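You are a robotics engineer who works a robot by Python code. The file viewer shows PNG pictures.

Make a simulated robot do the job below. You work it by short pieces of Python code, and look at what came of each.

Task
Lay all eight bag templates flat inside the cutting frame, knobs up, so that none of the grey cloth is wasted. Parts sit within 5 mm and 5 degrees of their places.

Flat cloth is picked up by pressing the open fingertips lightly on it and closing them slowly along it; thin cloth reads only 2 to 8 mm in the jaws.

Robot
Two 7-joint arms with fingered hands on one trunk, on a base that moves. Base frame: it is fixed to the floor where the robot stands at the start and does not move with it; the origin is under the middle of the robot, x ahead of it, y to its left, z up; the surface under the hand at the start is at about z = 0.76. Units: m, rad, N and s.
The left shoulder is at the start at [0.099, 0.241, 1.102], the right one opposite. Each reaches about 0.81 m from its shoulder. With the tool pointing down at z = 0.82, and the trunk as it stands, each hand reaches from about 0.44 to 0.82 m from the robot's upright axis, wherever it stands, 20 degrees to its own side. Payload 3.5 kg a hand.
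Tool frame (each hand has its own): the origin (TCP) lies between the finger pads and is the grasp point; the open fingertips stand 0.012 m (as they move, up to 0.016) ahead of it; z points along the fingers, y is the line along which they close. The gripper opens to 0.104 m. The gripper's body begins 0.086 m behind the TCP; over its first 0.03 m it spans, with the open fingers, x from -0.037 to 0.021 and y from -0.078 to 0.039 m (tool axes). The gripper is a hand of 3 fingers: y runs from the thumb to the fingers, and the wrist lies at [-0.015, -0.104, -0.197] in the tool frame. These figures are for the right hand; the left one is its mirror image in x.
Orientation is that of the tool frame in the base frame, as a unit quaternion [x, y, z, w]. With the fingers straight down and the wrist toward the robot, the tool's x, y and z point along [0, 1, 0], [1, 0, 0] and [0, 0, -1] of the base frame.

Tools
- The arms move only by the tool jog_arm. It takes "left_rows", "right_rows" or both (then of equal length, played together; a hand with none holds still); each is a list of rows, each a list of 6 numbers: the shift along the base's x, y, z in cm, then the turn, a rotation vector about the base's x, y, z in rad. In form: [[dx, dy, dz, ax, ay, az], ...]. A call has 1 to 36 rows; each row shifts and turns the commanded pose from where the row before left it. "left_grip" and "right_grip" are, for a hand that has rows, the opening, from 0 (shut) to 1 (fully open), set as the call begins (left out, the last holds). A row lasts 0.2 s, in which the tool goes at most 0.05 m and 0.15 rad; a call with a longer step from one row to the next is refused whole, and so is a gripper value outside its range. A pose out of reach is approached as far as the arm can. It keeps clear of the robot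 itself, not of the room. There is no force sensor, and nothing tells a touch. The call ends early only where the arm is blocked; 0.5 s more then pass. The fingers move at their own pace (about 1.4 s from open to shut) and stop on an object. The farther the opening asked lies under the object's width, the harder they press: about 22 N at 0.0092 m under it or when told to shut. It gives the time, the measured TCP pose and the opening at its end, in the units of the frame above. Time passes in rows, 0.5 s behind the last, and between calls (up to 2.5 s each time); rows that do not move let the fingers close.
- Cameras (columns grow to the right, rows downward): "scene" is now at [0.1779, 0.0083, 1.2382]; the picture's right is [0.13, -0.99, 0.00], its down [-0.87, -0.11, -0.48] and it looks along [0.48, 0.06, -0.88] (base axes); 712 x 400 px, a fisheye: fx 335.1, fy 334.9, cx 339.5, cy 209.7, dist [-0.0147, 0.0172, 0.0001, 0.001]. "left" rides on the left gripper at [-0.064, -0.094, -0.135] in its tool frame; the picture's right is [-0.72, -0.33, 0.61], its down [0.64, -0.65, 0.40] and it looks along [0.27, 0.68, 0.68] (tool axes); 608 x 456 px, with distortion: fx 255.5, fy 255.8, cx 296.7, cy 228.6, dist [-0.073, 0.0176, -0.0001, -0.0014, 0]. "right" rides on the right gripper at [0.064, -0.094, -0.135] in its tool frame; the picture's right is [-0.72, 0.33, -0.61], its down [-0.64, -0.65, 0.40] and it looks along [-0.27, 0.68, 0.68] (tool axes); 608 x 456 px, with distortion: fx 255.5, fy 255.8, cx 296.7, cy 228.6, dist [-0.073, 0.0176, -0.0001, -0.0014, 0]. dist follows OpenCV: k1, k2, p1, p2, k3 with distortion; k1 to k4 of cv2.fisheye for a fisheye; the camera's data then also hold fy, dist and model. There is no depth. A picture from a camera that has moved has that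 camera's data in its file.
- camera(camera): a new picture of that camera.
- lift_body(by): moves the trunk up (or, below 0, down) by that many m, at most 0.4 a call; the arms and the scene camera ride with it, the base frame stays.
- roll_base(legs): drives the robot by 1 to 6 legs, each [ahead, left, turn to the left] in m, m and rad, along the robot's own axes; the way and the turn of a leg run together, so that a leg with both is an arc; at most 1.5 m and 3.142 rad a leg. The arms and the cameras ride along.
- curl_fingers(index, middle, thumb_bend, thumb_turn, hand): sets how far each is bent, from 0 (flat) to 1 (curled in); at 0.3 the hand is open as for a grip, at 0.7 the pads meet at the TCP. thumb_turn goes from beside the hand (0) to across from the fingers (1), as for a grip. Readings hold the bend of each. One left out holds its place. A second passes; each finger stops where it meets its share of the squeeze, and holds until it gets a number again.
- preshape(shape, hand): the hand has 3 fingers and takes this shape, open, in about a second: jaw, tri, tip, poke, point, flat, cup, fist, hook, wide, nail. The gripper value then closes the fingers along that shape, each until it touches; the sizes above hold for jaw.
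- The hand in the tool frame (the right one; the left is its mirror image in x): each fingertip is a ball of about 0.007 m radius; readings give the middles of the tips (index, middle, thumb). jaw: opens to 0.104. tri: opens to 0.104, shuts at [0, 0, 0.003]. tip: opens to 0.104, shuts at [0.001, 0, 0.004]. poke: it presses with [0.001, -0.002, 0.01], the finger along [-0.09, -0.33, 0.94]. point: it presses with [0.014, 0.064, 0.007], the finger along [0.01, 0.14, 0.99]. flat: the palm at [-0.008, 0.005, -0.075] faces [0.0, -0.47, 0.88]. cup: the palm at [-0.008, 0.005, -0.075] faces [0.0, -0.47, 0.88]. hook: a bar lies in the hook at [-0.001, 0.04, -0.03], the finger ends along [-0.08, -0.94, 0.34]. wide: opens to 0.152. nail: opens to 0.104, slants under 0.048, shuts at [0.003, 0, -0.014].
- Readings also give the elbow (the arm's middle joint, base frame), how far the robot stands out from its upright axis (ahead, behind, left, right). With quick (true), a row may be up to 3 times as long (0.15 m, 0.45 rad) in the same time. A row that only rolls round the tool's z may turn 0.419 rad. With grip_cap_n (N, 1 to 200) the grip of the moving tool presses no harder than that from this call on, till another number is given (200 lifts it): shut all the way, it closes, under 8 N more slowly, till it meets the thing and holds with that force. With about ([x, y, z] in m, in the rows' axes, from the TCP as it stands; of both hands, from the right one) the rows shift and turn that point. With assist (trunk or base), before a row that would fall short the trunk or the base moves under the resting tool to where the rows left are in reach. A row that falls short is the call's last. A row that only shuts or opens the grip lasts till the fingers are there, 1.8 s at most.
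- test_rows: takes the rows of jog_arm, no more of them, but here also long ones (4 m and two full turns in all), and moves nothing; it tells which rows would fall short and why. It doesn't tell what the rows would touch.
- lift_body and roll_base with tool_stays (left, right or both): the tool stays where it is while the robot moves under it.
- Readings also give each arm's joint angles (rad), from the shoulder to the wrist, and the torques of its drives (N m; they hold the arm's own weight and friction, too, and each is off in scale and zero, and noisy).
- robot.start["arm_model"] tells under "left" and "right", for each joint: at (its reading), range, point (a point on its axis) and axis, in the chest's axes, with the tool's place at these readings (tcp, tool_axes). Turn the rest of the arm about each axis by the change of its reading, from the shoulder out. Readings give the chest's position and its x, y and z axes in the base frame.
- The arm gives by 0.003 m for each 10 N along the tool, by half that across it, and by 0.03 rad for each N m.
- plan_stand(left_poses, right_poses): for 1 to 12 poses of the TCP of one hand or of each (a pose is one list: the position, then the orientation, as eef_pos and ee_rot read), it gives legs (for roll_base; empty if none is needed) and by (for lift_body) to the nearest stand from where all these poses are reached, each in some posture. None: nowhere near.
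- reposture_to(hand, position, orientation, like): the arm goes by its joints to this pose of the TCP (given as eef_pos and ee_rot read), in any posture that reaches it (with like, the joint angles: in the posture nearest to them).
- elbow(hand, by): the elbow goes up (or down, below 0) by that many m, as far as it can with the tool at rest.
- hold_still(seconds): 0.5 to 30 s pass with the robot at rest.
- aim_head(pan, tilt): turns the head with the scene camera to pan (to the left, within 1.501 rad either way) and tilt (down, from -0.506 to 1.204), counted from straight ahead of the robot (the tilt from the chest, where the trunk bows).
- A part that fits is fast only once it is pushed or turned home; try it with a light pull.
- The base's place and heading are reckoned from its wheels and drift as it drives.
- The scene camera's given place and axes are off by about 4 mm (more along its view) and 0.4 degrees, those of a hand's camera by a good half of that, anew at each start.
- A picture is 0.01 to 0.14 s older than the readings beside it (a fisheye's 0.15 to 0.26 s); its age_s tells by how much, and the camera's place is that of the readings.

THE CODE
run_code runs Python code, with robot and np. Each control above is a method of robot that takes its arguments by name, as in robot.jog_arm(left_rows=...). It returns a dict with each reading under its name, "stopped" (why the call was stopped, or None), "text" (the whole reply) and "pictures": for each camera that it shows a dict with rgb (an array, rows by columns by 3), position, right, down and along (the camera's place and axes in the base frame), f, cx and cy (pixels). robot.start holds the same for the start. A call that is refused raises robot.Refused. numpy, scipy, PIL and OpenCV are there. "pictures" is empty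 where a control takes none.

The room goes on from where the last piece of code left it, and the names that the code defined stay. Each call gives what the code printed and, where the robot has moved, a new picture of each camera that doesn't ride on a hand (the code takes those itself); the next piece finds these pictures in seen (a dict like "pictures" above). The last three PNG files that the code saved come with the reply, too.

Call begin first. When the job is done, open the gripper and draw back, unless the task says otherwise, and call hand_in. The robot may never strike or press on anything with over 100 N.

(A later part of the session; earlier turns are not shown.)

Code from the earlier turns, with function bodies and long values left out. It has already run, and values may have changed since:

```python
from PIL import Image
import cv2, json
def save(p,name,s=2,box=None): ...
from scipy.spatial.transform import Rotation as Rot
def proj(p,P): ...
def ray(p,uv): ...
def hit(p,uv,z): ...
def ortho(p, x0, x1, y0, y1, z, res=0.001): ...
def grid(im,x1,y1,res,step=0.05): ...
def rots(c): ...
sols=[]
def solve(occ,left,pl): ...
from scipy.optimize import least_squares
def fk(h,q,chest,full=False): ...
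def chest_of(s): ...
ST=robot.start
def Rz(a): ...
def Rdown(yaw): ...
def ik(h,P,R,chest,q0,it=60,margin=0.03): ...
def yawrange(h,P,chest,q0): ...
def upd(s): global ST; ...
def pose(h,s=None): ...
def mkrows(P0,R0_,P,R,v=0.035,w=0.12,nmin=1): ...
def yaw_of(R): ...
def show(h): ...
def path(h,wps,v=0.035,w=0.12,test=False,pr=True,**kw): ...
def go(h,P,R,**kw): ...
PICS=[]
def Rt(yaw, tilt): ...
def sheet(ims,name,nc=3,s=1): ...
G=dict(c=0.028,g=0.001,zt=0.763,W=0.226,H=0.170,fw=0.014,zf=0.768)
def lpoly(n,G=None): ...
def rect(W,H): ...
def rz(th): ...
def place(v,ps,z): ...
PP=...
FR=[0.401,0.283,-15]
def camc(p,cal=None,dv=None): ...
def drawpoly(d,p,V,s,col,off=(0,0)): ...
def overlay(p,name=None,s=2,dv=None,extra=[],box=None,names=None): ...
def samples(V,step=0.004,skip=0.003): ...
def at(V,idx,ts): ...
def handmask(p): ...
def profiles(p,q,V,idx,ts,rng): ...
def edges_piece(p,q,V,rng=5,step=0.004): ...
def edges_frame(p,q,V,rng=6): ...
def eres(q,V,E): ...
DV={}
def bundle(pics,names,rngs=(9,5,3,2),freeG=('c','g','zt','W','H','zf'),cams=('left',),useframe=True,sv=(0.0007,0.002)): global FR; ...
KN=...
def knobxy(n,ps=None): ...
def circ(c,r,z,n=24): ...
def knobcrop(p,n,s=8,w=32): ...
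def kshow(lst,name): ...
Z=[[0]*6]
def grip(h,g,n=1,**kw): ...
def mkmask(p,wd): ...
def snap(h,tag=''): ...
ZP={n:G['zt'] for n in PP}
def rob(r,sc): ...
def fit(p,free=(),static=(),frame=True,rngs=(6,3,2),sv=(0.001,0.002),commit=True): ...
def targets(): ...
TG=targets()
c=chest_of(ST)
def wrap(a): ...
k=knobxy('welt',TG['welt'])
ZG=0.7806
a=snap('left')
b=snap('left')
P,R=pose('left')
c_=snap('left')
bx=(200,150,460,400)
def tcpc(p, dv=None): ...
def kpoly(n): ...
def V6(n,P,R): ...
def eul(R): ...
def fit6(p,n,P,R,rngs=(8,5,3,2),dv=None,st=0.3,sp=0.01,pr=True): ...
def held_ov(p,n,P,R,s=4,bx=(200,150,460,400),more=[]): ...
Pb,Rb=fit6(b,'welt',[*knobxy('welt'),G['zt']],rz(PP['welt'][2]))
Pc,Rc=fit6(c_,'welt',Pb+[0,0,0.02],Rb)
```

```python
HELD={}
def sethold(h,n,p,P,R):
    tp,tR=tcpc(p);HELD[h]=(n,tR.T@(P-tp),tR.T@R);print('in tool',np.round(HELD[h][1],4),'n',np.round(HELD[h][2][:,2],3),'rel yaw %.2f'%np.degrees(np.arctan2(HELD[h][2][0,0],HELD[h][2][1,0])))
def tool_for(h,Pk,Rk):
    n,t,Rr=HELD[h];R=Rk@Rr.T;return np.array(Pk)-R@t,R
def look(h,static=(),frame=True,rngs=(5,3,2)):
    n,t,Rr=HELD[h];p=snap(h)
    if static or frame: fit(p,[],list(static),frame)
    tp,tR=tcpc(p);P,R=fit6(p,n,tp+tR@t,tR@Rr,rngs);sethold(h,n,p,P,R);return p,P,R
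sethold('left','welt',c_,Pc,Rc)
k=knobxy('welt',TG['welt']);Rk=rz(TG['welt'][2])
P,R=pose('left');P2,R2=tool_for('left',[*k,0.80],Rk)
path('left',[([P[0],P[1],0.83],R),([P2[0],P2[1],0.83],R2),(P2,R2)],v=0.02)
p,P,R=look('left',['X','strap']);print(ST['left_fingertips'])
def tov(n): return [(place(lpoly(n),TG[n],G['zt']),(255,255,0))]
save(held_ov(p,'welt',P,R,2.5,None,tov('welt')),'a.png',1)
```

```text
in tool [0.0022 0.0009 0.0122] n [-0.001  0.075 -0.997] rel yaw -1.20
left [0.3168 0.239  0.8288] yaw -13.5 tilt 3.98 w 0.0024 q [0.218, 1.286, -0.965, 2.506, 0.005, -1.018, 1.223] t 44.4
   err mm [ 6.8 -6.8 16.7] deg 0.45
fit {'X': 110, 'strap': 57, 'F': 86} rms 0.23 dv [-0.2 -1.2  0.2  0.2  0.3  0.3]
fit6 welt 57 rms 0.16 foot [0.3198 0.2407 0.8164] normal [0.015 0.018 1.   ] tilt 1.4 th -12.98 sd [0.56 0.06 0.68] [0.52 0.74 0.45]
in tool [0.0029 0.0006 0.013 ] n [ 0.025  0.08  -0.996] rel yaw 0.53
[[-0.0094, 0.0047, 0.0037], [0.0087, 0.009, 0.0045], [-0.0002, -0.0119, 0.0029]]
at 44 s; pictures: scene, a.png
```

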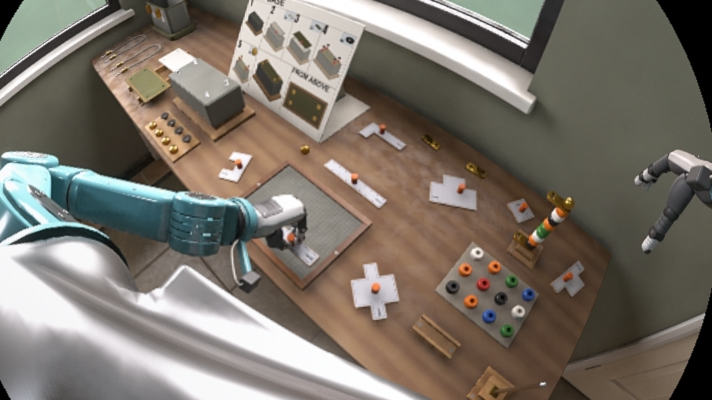

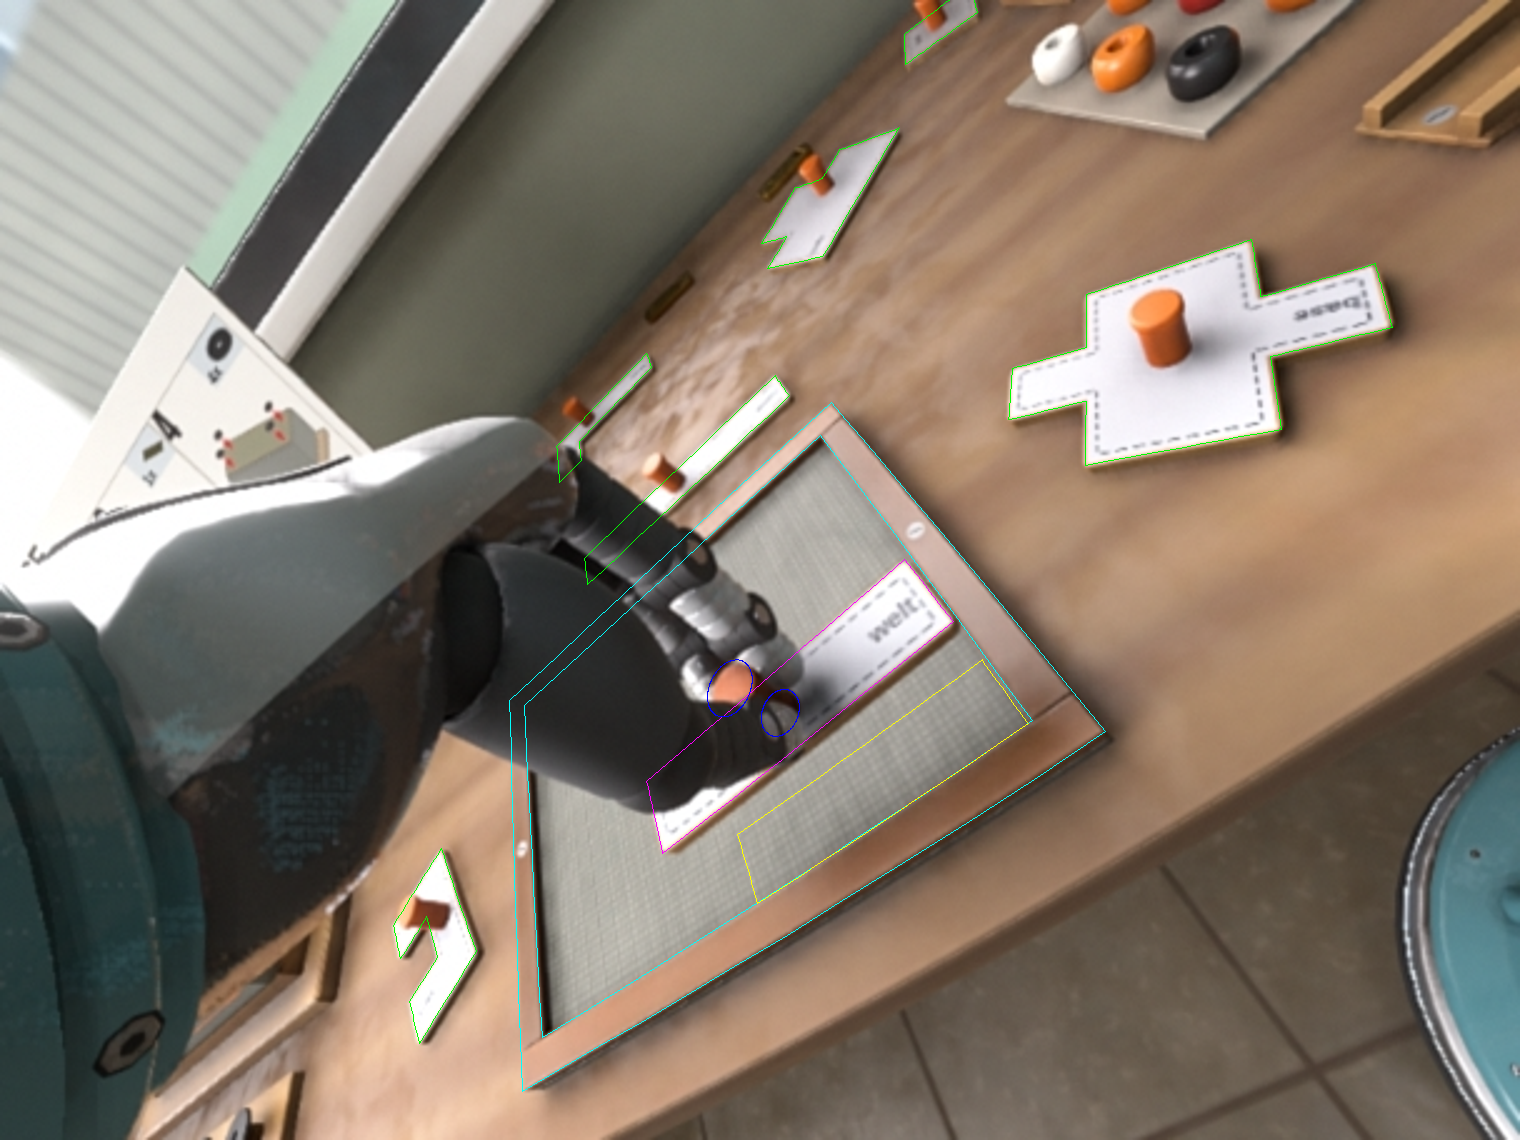

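```python
def zov(p,bx,s=10):
    ex=[(place(rect(G['W'],G['H']),FR,z),c) for z,c in ((0.7616,(255,0,0)),(0.7666,(255,255,0)))]
    return overlay(p,None,s,DV.get(p['id']),ex,bx,[])
sheet([zov(p,(190,340,250,400)),zov(p,(330,170,390,230)),zov(PICS[2],(440,160,500,220)),zov(PICS[4],(390,360,450,420)),zov(PICS[1],(390,60,450,120)),zov(PICS[8],(330,210,390,270))],'a.png',3)
X=PICS[3];V=place(lpoly('X'),PP['X'],G['zt'])
sheet([overlay(x,None,8,DV.get(x['id']),[(place(lpoly(n),PP[n],G['zt']-0.005),(255,0,0))],bx) for x,n,bx in ((PICS[0],'X',(500,90,600,190)),(PICS[3],'X',(380,90,480,190)))],'b.png',2)
```

```text
at 44 s; pictures: a.png, b.png
```

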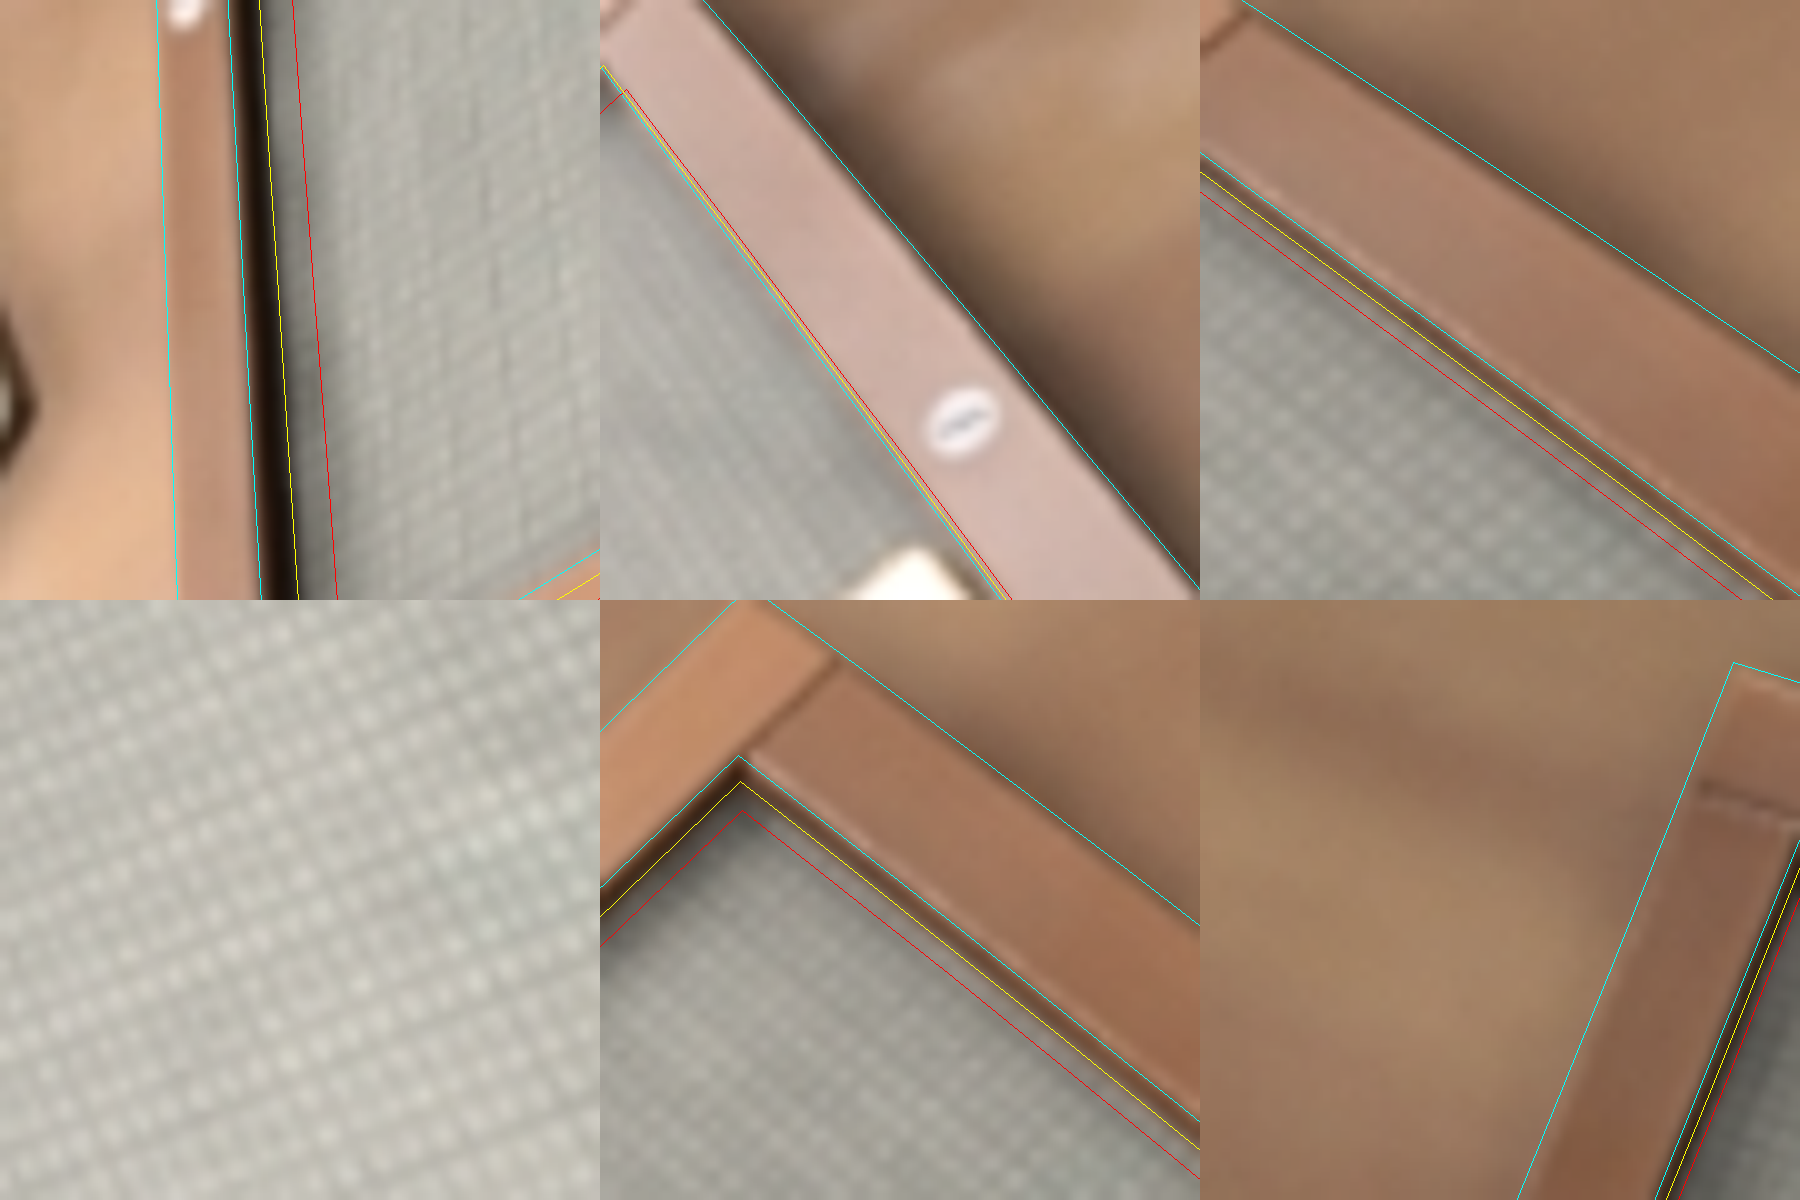

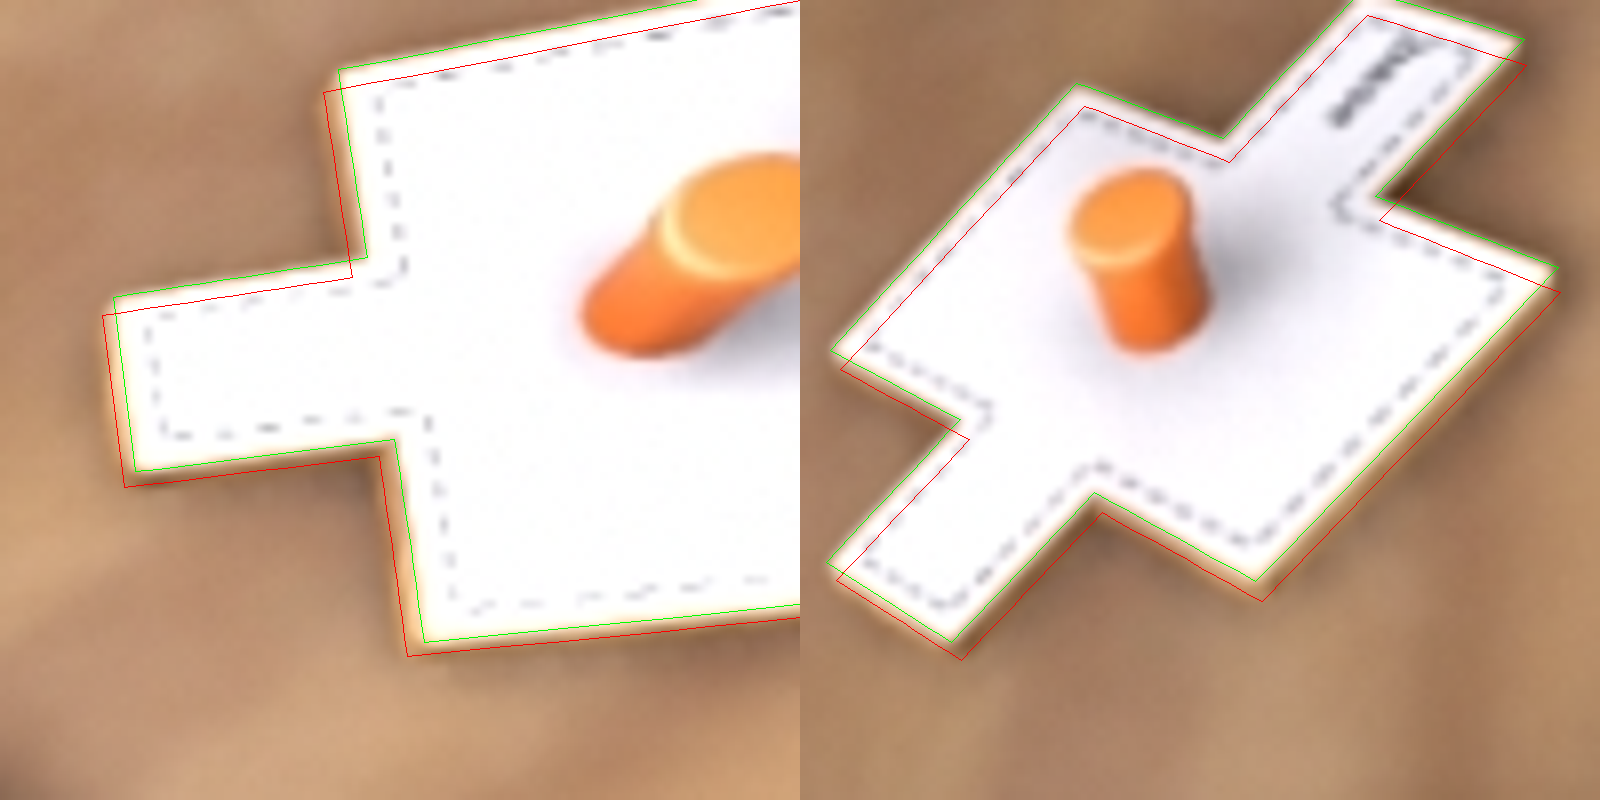

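```python
ZC=0.7714
def nudge(h,Pf,Rf,Pt,Rtg,v=0.006,w=0.06,extra=1):
    # move so that the held part's foot goes from (Pf,Rf) to (Pt,Rtg)
    n,t,Rr=HELD[h];A=Rf@Rr.T;B=Rtg@Rr.T
    rows=mkrows(Pf-A@t,A,np.array(Pt)-B@t,B,v,w)+Z*extra
    s=upd(robot.jog_arm(**{h+'_rows':rows}));return s
def perr(n,P,R,tg=None):
    tg=TG[n] if tg is None else tg
    k=knobxy(n,tg);e=rz(-FR[2])@np.r_[P[:2]-k,0];th=wrap(np.degrees(np.arctan2(R[1,0],R[0,0]))-tg[2])
    V=V6(n,P,R);V0=place(lpoly(n),tg,0);mx=np.abs((V-V0)[:,:2]@rz(FR[2])[:2,:2]).max()
    print('  ERR up %.2f left %.2f mm, th %.2f, max corner %.2f mm, z %.1f..%.1f'%(e[0]*1e3,e[1]*1e3,th,mx*1e3,(V[:,2].min()-ZC)*1e3,(V[:,2].max()-ZC)*1e3));return mx
def servo(h,z,static,it=3,tol=0.0007,cur=None,tg=None,frame=True):
    n=HELD[h][0];tg=TG[n] if tg is None else tg
    p,P,R=cur or look(h,static,frame)
    for i in range(it):
        nudge(h,P,R,[*knobxy(n,tg),z],rz(tg[2]))
        p,P,R=look(h,static,frame)
        if perr(n,P,R,tg)<tol and abs(P[2]-z)<0.0015: break
    return p,P,R
cur=servo('left',0.781,['X','strap','U'],cur=(p,P,R));show('left')
save(held_ov(*cur[:1],'welt',*cur[1:],4,(200,150,460,400),tov('welt')),'a.png',1)
```

```text
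fit {'X': 106, 'strap': 57, 'U': 68, 'F': 74} rms 0.26 dv [ 0.8 -0.8 -0.4  0.7  0.8  0.9]
fit6 welt 57 rms 0.17 foot [0.313  0.246  0.7789] normal [-0.03  -0.009  1.   ] tilt 1.8 th -14.31 sd [0.55 0.06 0.66] [0.55 0.79 0.47]
in tool [0.0026 0.0008 0.0142] n [ 0.001  0.052 -0.999] rel yaw 0.97
  ERR up 1.05 left -1.24 mm, th 0.26, max corner 1.33 mm, z 6.2..8.7
fit {'X': 107, 'strap': 49, 'U': 65, 'F': 71} rms 0.27 dv [ 0.6 -1.1 -0.1  1.1 -0.5  1.2]
fit6 welt 56 rms 0.14 foot [0.3117 0.2482 0.7821] normal [0.007 0.001 1.   ] tilt 0.4 th -14.67 sd [0.54 0.06 0.68] [0.54 0.78 0.46]
in tool [0.0037 0.001  0.0136] n [ 0.008  0.064 -0.998] rel yaw 0.35
  ERR up -0.78 left 0.51 mm, th -0.10, max corner 0.87 mm, z 10.5..11.0
fit {'X': 106, 'strap': 50, 'U': 67, 'F': 75} rms 0.27 dv [-0.2 -1.4  0.4  0.1  1.1  0.4]
fit6 welt 55 rms 0.14 foot [0.3133 0.248  0.7813] normal [0.002 0.002 1.   ] tilt 0.2 th -16.11 sd [0.56 0.06 0.71] [0.52 0.8  0.45]
in tool [ 0.0031 -0.0004  0.014 ] n [ 0.012  0.063 -0.998] rel yaw -0.88
  ERR up 0.86 left 0.79 mm, th -1.55, max corner 2.35 mm, z 9.7..10.0
left [0.3111 0.2461 0.7948] yaw -15.2 tilt 3.65 w 0.0029 q [0.159, 1.262, -0.993, 2.405, -0.093, -0.92, 1.236] t 47.2
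at 47 s; pictures: scene, a.png
```

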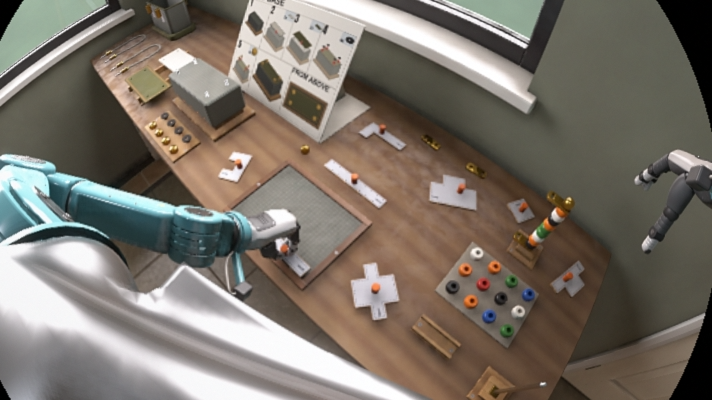

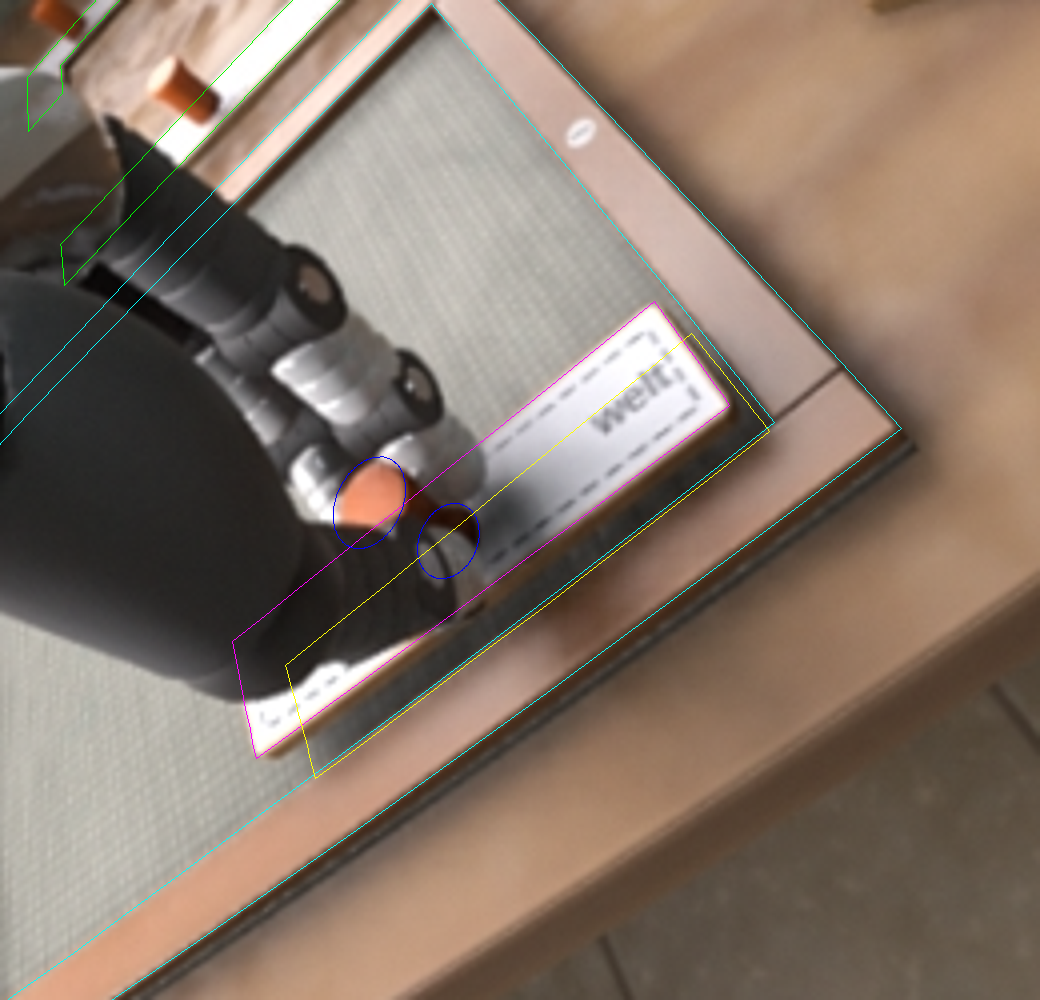

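```python
for i in range(3):
    p,P,R=look('left',['X','strap','U']);perr('welt',P,R);print(proj(camc(p,dv=DV[p['id']]),V6('welt',P,R)).round(1).tolist())
    upd(robot.hold_still(seconds=1));print(ST['left_fingertips'],ST['left_eef_pos'],ST['left_ee_rot'])
sheet([np.array(Image.fromarray(x['rgb']).crop((240,200,400,360)).resize((480,480),Image.BICUBIC)) for x in PICS[-8:]],'a.png',4)
```

```text
fit {'X': 107, 'strap': 48, 'U': 67, 'F': 77} rms 0.28 dv [-0.2 -1.4  0.4  0.1  1.   0.5]
fit6 welt 55 rms 0.15 foot [0.313  0.248  0.7817] normal [0.006 0.005 1.   ] tilt 0.4 th -16.22 sd [0.57 0.06 0.71] [0.51 0.8  0.45]
in tool [ 0.0031 -0.0007  0.0135] n [ 0.016  0.067 -0.998] rel yaw -0.99
  ERR up 0.52 left 0.72 mm, th -1.65, max corner 2.11 mm, z 9.9..10.7
[[263.5, 339.5], [382.0, 250.9], [363.1, 224.9], [257.7, 310.2]]
[[-0.0094, 0.0047, 0.0037], [0.0084, 0.0095, 0.003], [0.0013, -0.0115, 0.0033]] [0.3109, 0.2459, 0.7948] [0.794, 0.607, 0.022, 0.022]
fit {'X': 106, 'strap': 59, 'U': 65, 'F': 74} rms 0.26 dv [-0.2 -1.4  0.4 -0.1  1.2  0.7]
fit6 welt 55 rms 0.13 foot [0.3132 0.248  0.7811] normal [0.002 0.003 1.   ] tilt 0.2 th -16.16 sd [0.57 0.06 0.71] [0.51 0.8  0.45]
in tool [ 0.0032 -0.0003  0.014 ] n [ 0.012  0.062 -0.998] rel yaw -0.92
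  ERR up 0.74 left 0.69 mm, th -1.60, max corner 2.28 mm, z 9.5..10.0
[[263.7, 339.3], [382.1, 250.9], [363.2, 225.0], [257.8, 310.0]]
[[-0.0094, 0.0047, 0.0037], [0.0084, 0.0095, 0.003], [0.0013, -0.0115, 0.0033]] [0.311, 0.246, 0.7948] [0.794, 0.607, 0.023, 0.022]
fit {'X': 106, 'strap': 59, 'U': 66, 'F': 74} rms 0.25 dv [-0.1 -1.4  0.5 -0.1  1.1  0.8]
fit6 welt 55 rms 0.14 foot [0.3133 0.248  0.7811] normal [0.    0.002 1.   ] tilt 0.1 th -16.11 sd [0.56 0.06 0.71] [0.51 0.8  0.45]
in tool [ 0.0031 -0.0003  0.014 ] n [ 0.012  0.062 -0.998] rel yaw -0.87
  ERR up 0.86 left 0.73 mm, th -1.54, max corner 2.34 mm, z 9.6..9.8
[[263.7, 339.3], [382.1, 250.9], [363.2, 225.0], [257.8, 310.0]]
[[-0.0094, 0.0047, 0.0037], [0.0084, 0.0095, 0.003], [0.0013, -0.0115, 0.0033]] [0.311, 0.246, 0.7948] [0.794, 0.607, 0.023, 0.022]
at 50 s; pictures: scene, a.png
```

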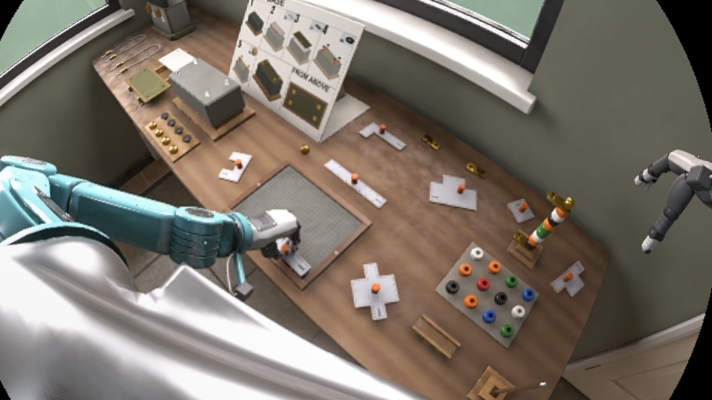

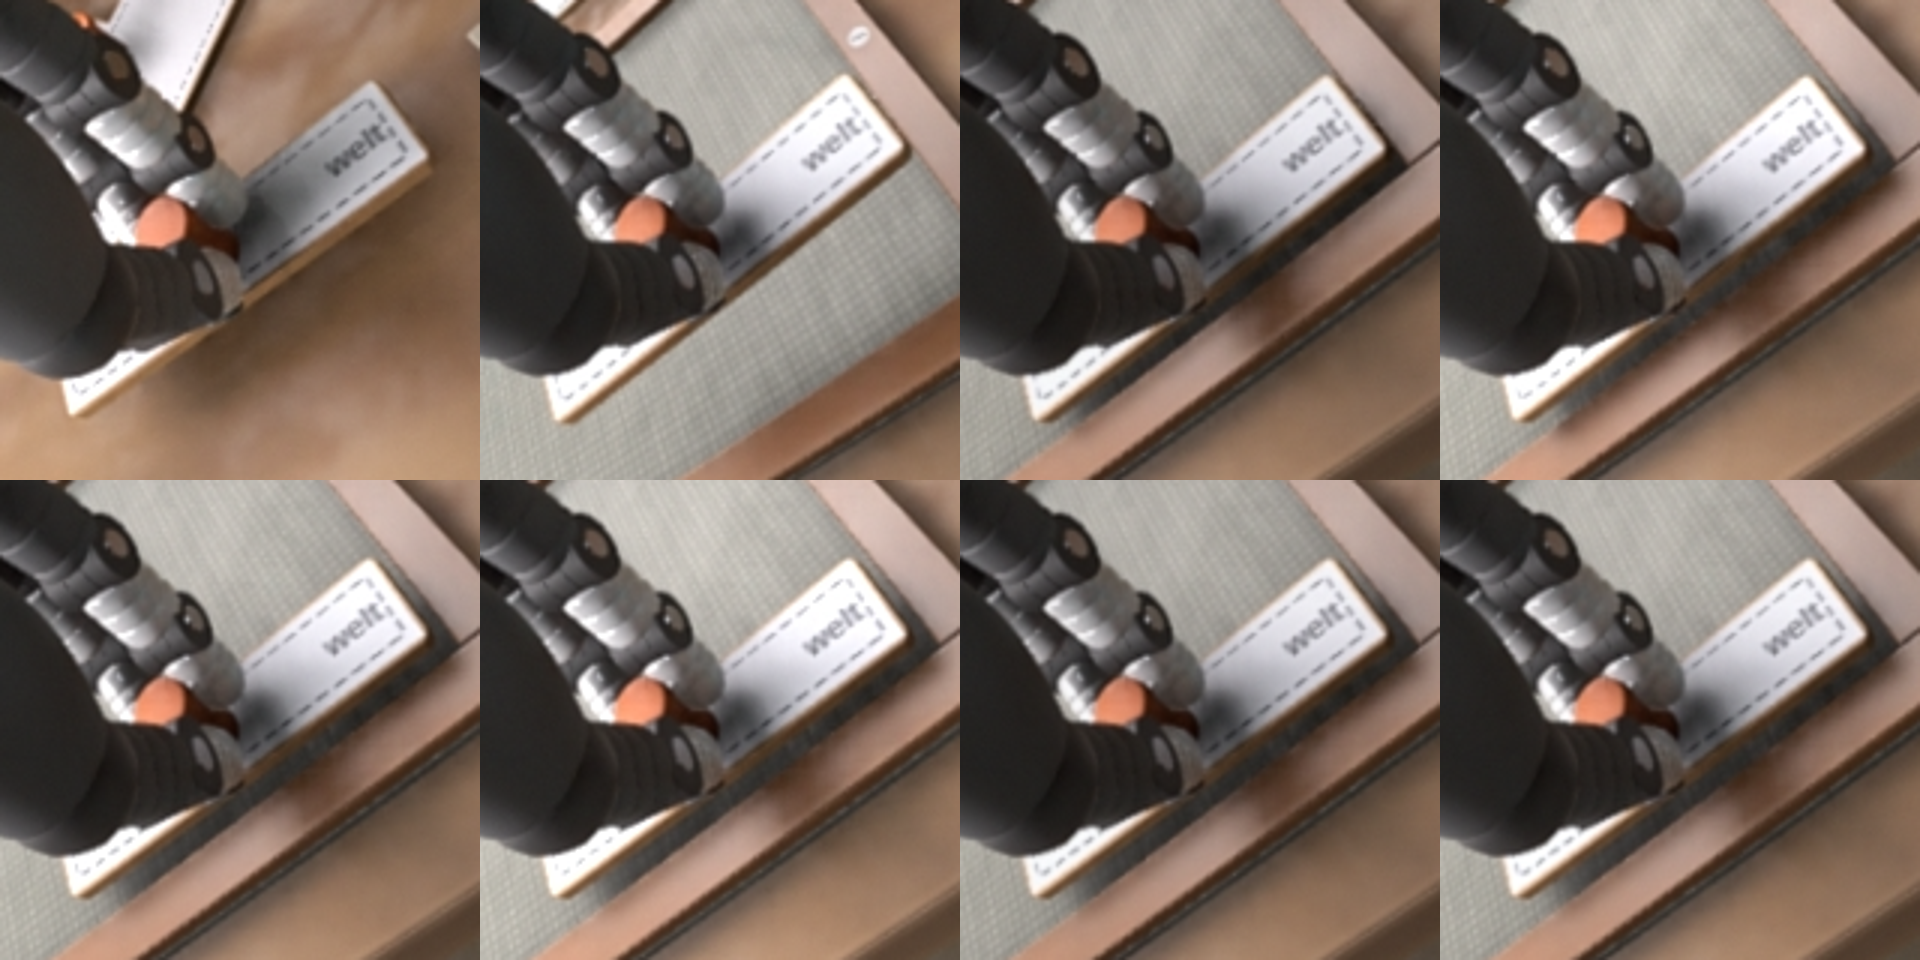

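```python
S_=['X','strap','U']
cur=servo('left',0.7785,S_,it=3,tol=0.001,cur=(p,P,R))
if perr('welt',*cur[1:])<0.0015:
    cur=servo('left',ZC,S_,it=1,cur=cur)
show('left')
save(held_ov(cur[0],'welt',*cur[1:],4,(200,150,460,400)),'a.png',1)
```

```text
fit {'X': 106, 'strap': 62, 'U': 57, 'F': 74} rms 0.26 dv [-0.8 -1.  -0.3 -1.1 -0.7  0.1]
fit6 welt 55 rms 0.13 foot [0.3119 0.2473 0.7783] normal [-0.006  0.001  1.   ] tilt 0.3 th -14.74 sd [0.57 0.06 0.72] [0.55 0.82 0.46]
in tool [0.0025 0.0009 0.0151] n [ 0.011  0.058 -0.998] rel yaw -1.01
  ERR up -0.32 left -0.28 mm, th -0.18, max corner 0.49 mm, z 6.8..7.1
  ERR up -0.32 left -0.28 mm, th -0.18, max corner 0.49 mm, z 6.8..7.1
fit {'X': 105, 'strap': 60, 'U': 47, 'F': 77} rms 0.26 dv [ 0.  -0.9 -0.8 -0.5  0.6 -0.2]
fit6 welt 56 rms 0.11 foot [0.3119 0.2472 0.7717] normal [-0.011  0.005  1.   ] tilt 0.7 th -14.83 sd [0.59 0.07 0.74] [0.55 0.84 0.47]
in tool [0.0027 0.0019 0.0153] n [ 0.012  0.052 -0.999] rel yaw -1.05
  ERR up -0.34 left -0.34 mm, th -0.26, max corner 0.59 mm, z 0.1..0.5
left [0.3087 0.2459 0.7861] yaw -13.8 tilt 3.73 w 0.0029 q [0.14, 1.232, -0.995, 2.381, -0.127, -0.93, 1.255] t 51.7
at 52 s; pictures: scene, a.png
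```

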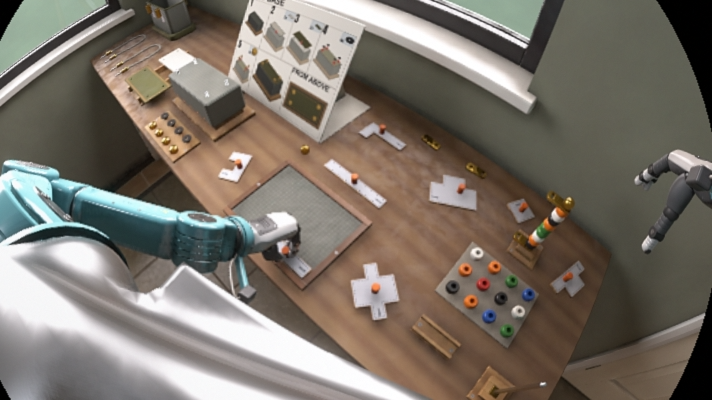

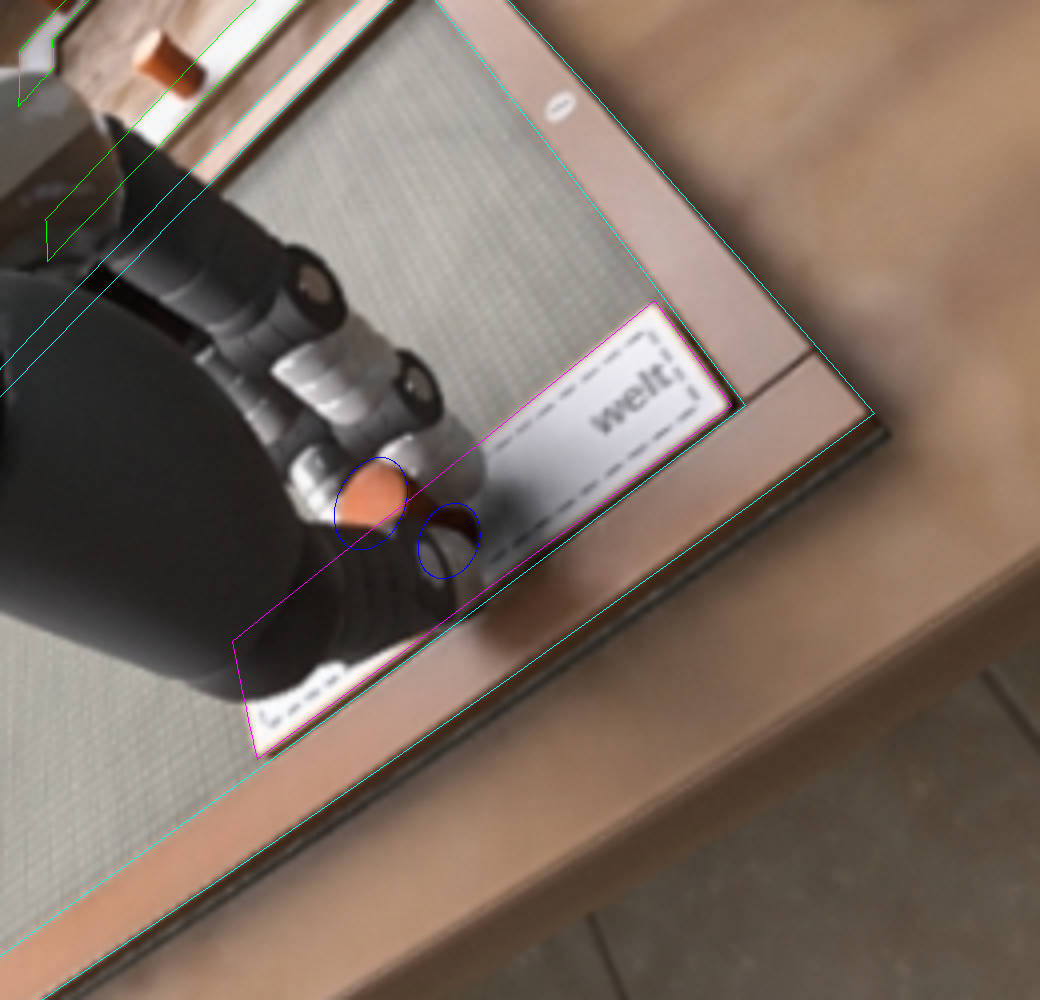

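```python
def rel(h,dx=0,dy=0,dz=0,v=0.01,**kw):
    d=np.array([dx,dy,dz]);n=max(1,int(np.ceil(np.linalg.norm(d)/v)))
    if 'grip' in kw: kw[h+'_grip']=kw.pop('grip')
    return upd(robot.jog_arm(**{h+'_rows':[list(map(float,np.r_[d/n*100,0,0,0]))]*n},**kw))
def tgerr(n):
    perr(n,np.r_[knobxy(n),ZP[n]],rz(PP[n][2]))
rel('left',dz=-0.0007)
grip('left',0.16);grip('left',0.3)
PP['welt']=list(TG['welt']);ZP['welt']=ZC
rel('left',dz=0.03)
a=snap('left');fit(a,['welt'],S_);tgerr('welt')
go('left',[0.37,0.28,0.86],Rt(-15,15))
b=snap('left');fit(b,['welt'],S_);tgerr('welt')
save(b,'a.png',2.5)
```

```text
grip 0.016 [[-0.0081, 0.0162, 0.0043], [0.0088, 0.0147, 0.0034], [-0.0004, -0.0169, 0.003]] [0.63, 0.64, 0.64, 1.0] t 53.5
grip 0.0298 [[-0.0083, 0.0228, 0.004], [0.0086, 0.0227, 0.0043], [0.0003, -0.0242, 0.0027]] [0.57, 0.58, 0.59, 1.0] t 54.4
fit {'welt': 43, 'X': 110, 'strap': 48, 'U': 83, 'F': 68} rms 0.29 dv [-0.3 -0.8  0.3  0.7  0.3  1.4]
   welt [  0.3115   0.2479 -14.6809] change mm/deg [-0.87  0.43 -0.11]
  ERR up -0.95 left 0.20 mm, th -0.11, max corner 1.06 mm, z 0.0..0.0
left [0.3721 0.2809 0.8618] yaw -14.9 tilt 15.57 w 0.0302 q [0.628, 1.208, -0.857, 2.26, 0.88, -1.244, 0.717] t 56.6
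   err mm [2.1 0.9 1.8] deg 0.60
fit {'welt': 84, 'X': 96, 'strap': 84, 'U': 88, 'F': 80} rms 0.27 dv [-0.2 -0.5 -0.6  1.5  1.5  0.9]
   welt [  0.3116   0.2482 -14.5513] change mm/deg [0.16 0.28 0.13]
  ERR up -0.86 left 0.51 mm, th 0.01, max corner 0.88 mm, z 0.0..0.0
at 57 s; pictures: scene, a.png
```

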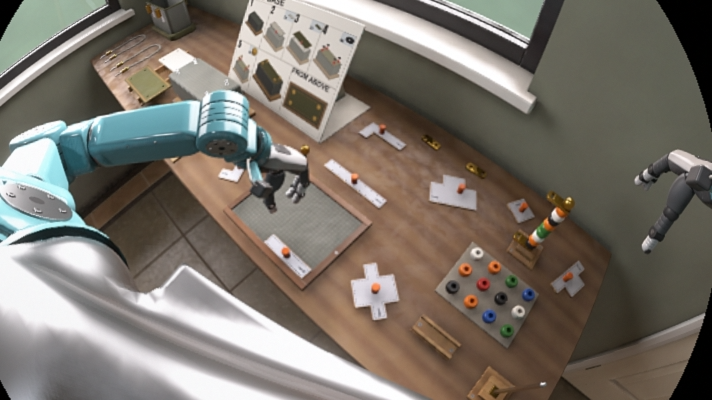

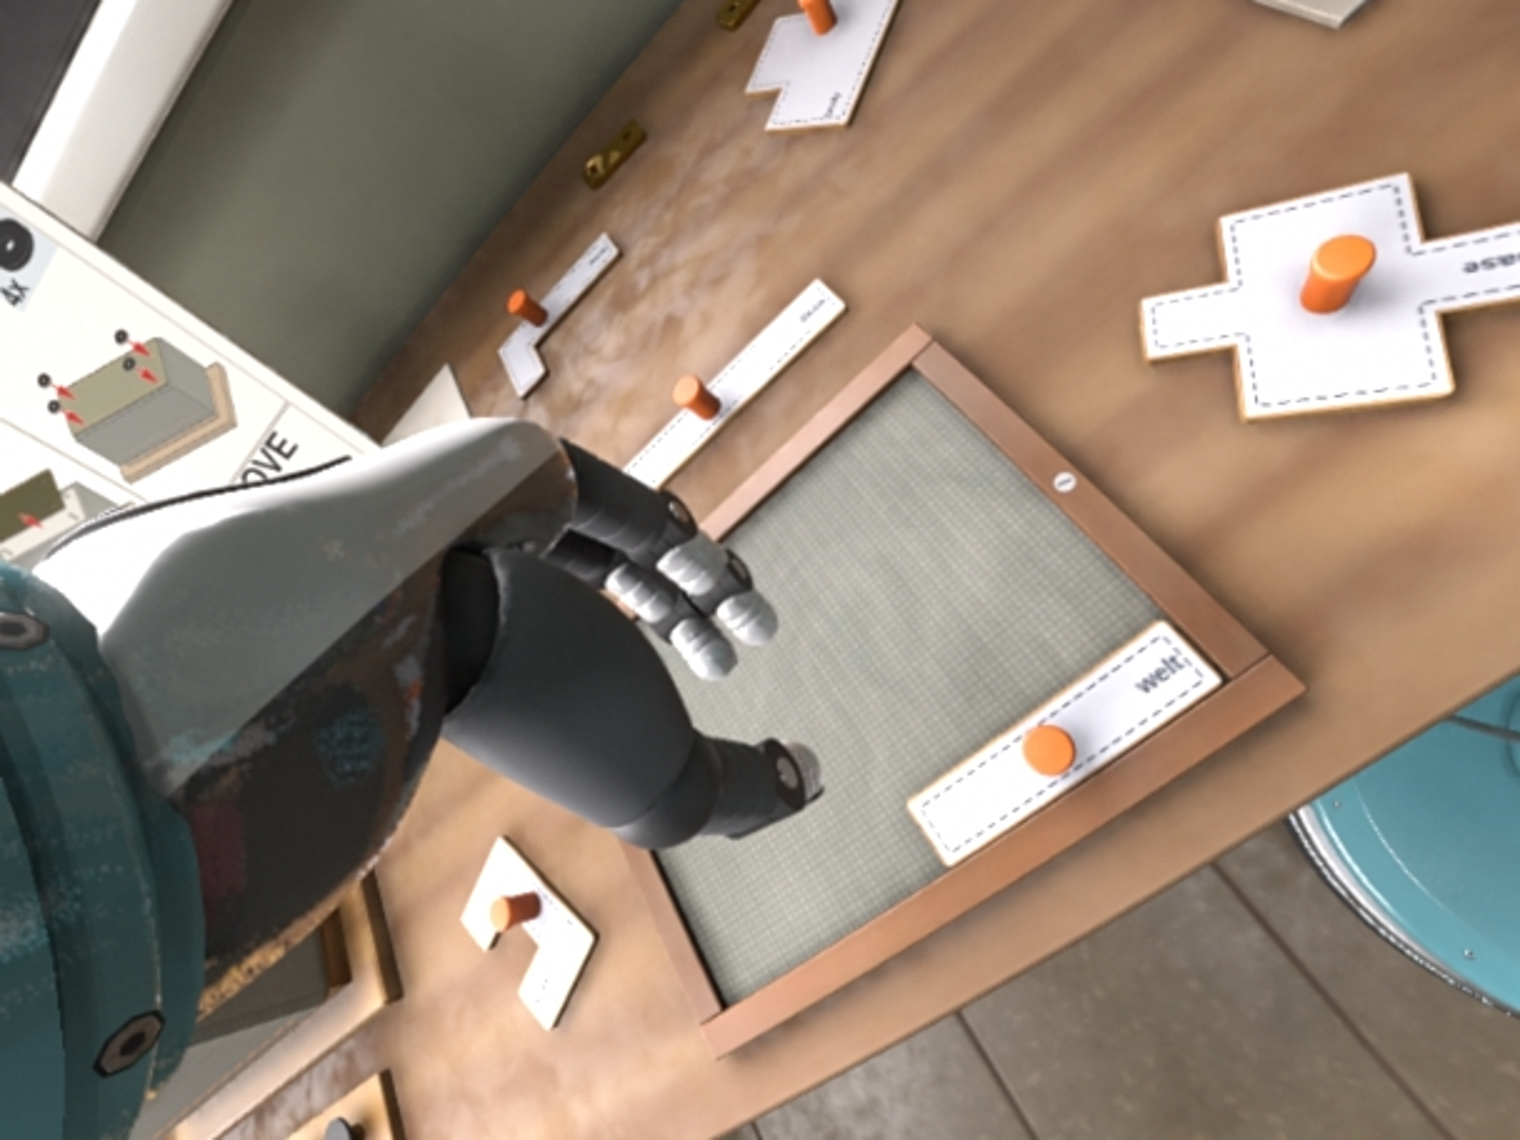

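```python
def near(h,excl=(),r=0.3):
    c=pose(h)[0][:2];return [n for n in PP if n not in excl and np.linalg.norm(np.array(PP[n][:2])-c)<r]
def hover(h,n,yaw,zs=0.84,via=[]):
    P,R=pose(h);k=knobxy(n);R2=Rt(yaw,0);zt=ZP[n]
    if abs(ST[h+'_grip_width']-0.04)>0.005: grip(h,0.38)
    wp=([([P[0],P[1],zs],R)] if P[2]<zs-0.01 else [])+via+[([*k,zs],R2),([*k,zt+0.045],R2)]
    path(h,wp,v=0.03)
    a=snap(h);old=np.array(PP[n]);fit(a,[n],near(h,[n]));return a
def grasp(h,n,yaw,cap=6,dz=0.014):
    R2=Rt(yaw,0);zt=ZP[n];p=PICS[-1];tp,tR=tcpc(p)
    upd(robot.jog_arm(**{h+'_rows':mkrows(tp,tR,[*knobxy(n),zt+dz+0.002],R2,0.008)+Z}))
    p=snap(h);old=np.array(PP[n]);pp=fit(p,[n],near(h,[n]),commit=False);tp,tR=tcpc(p)
    e=np.r_[knobxy(n,pp[n]),zt+dz]-tp;print('pre-grasp offset mm',np.round(e*1e3,1))
    if np.linalg.norm(e[:2])>0.005: print('too far off, not closing');return p,None,None
    PP[n]=list(pp[n])
    upd(robot.jog_arm(**{h+'_rows':mkrows(tp,tR,tp+e,R2,0.008)+Z}))
    grip(h,0.0,1,grip_cap_n=cap)
    rel(h,dz=0.02,v=0.007)
    p=snap(h);fit(p,[],near(h,[n]));P,R=fit6(p,n,[*knobxy(n),zt+0.02],rz(PP[n][2]));sethold(h,n,p,P,R);show(h);print(ST[h+'_fingertips'])
    return p,P,R
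a=hover('left','U',0);overlay(a,'a.png',2,DV[a['id']]);
```

```text
grip 0.0368 [[-0.0085, 0.027, 0.0058], [0.0087, 0.0268, 0.0035], [-0.0003, -0.0275, 0.003]] [0.54, 0.55, 0.56, 1.0] t 57.3
left [0.4418 0.4724 0.8094] yaw 0.0 tilt 0.16 w 0.0371 q [0.408, 1.431, -0.84, 1.744, 0.885, -0.471, 0.646] t 59.4
   err mm [-2.8 -0.7 -2.2] deg 0.16
fit {'U': 66, 'strap': 67, 'F': 54} rms 0.18 dv [0.6 0.4 0.5 0.1 0.7 1. ]
   U [  0.4411   0.4868 102.1644] change mm/deg [-0.57 -0.01  0.3 ]
at 59 s; pictures: scene, a.png
```

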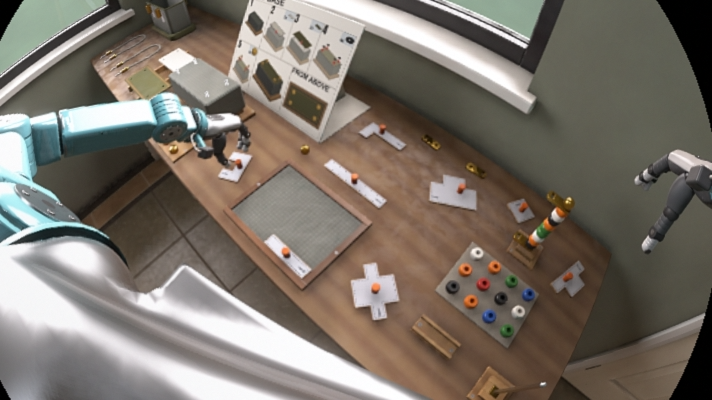

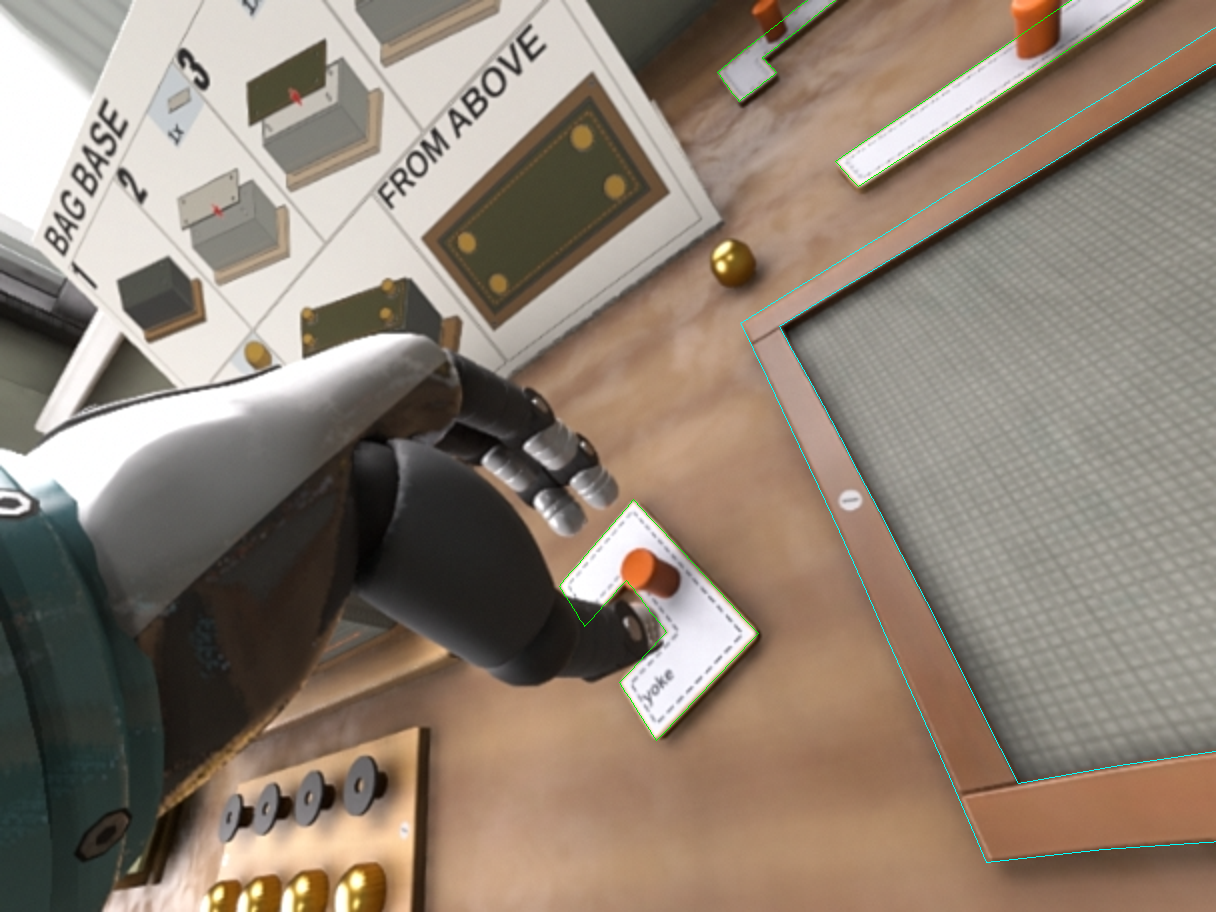

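```python
cur=grasp('left','U',0)
save(held_ov(cur[0],'U',*cur[1:],4,(200,150,460,400)),'a.png',1)
```

```text
fit {'U': 49, 'strap': 51, 'F': 52} rms 0.22 dv [-0.2 -0.6 -0.5  1.1  1.   0.3]
   U [  0.4409   0.4868 102.431 ] change mm/deg [-0.2   0.06  0.27]
pre-grasp offset mm [-0.4  0.3 -4.8]
grip 0.006 [[-0.0098, 0.008, 0.0047], [0.009, 0.008, 0.0037], [0.0003, -0.0141, 0.0036]] [0.68, 0.69, 0.66, 1.0] t 63.0
fit {'strap': 64, 'F': 53} rms 0.15 dv [-0.2 -0.1  0.4  0.5 -0.2  0.3]
fit6 U 61 rms 0.21 foot [0.4456 0.475  0.787 ] normal [ 0.01  -0.085  0.996] tilt 4.9 th 99.40 sd [0.26 0.32 0.68] [0.68 0.41 0.24]
in tool [0.0013 0.     0.0147] n [-0.085  0.014 -0.996] rel yaw 99.41
left [0.445  0.4734 0.8017] yaw 0.0 tilt 0.16 w 0.0058 q [0.407, 1.403, -0.838, 1.716, 0.88, -0.469, 0.63] t 64.0
[[-0.0088, 0.0092, 0.0046], [0.0089, 0.0095, 0.004], [0.0, -0.0129, 0.0032]]
at 64 s; pictures: scene, a.png
```

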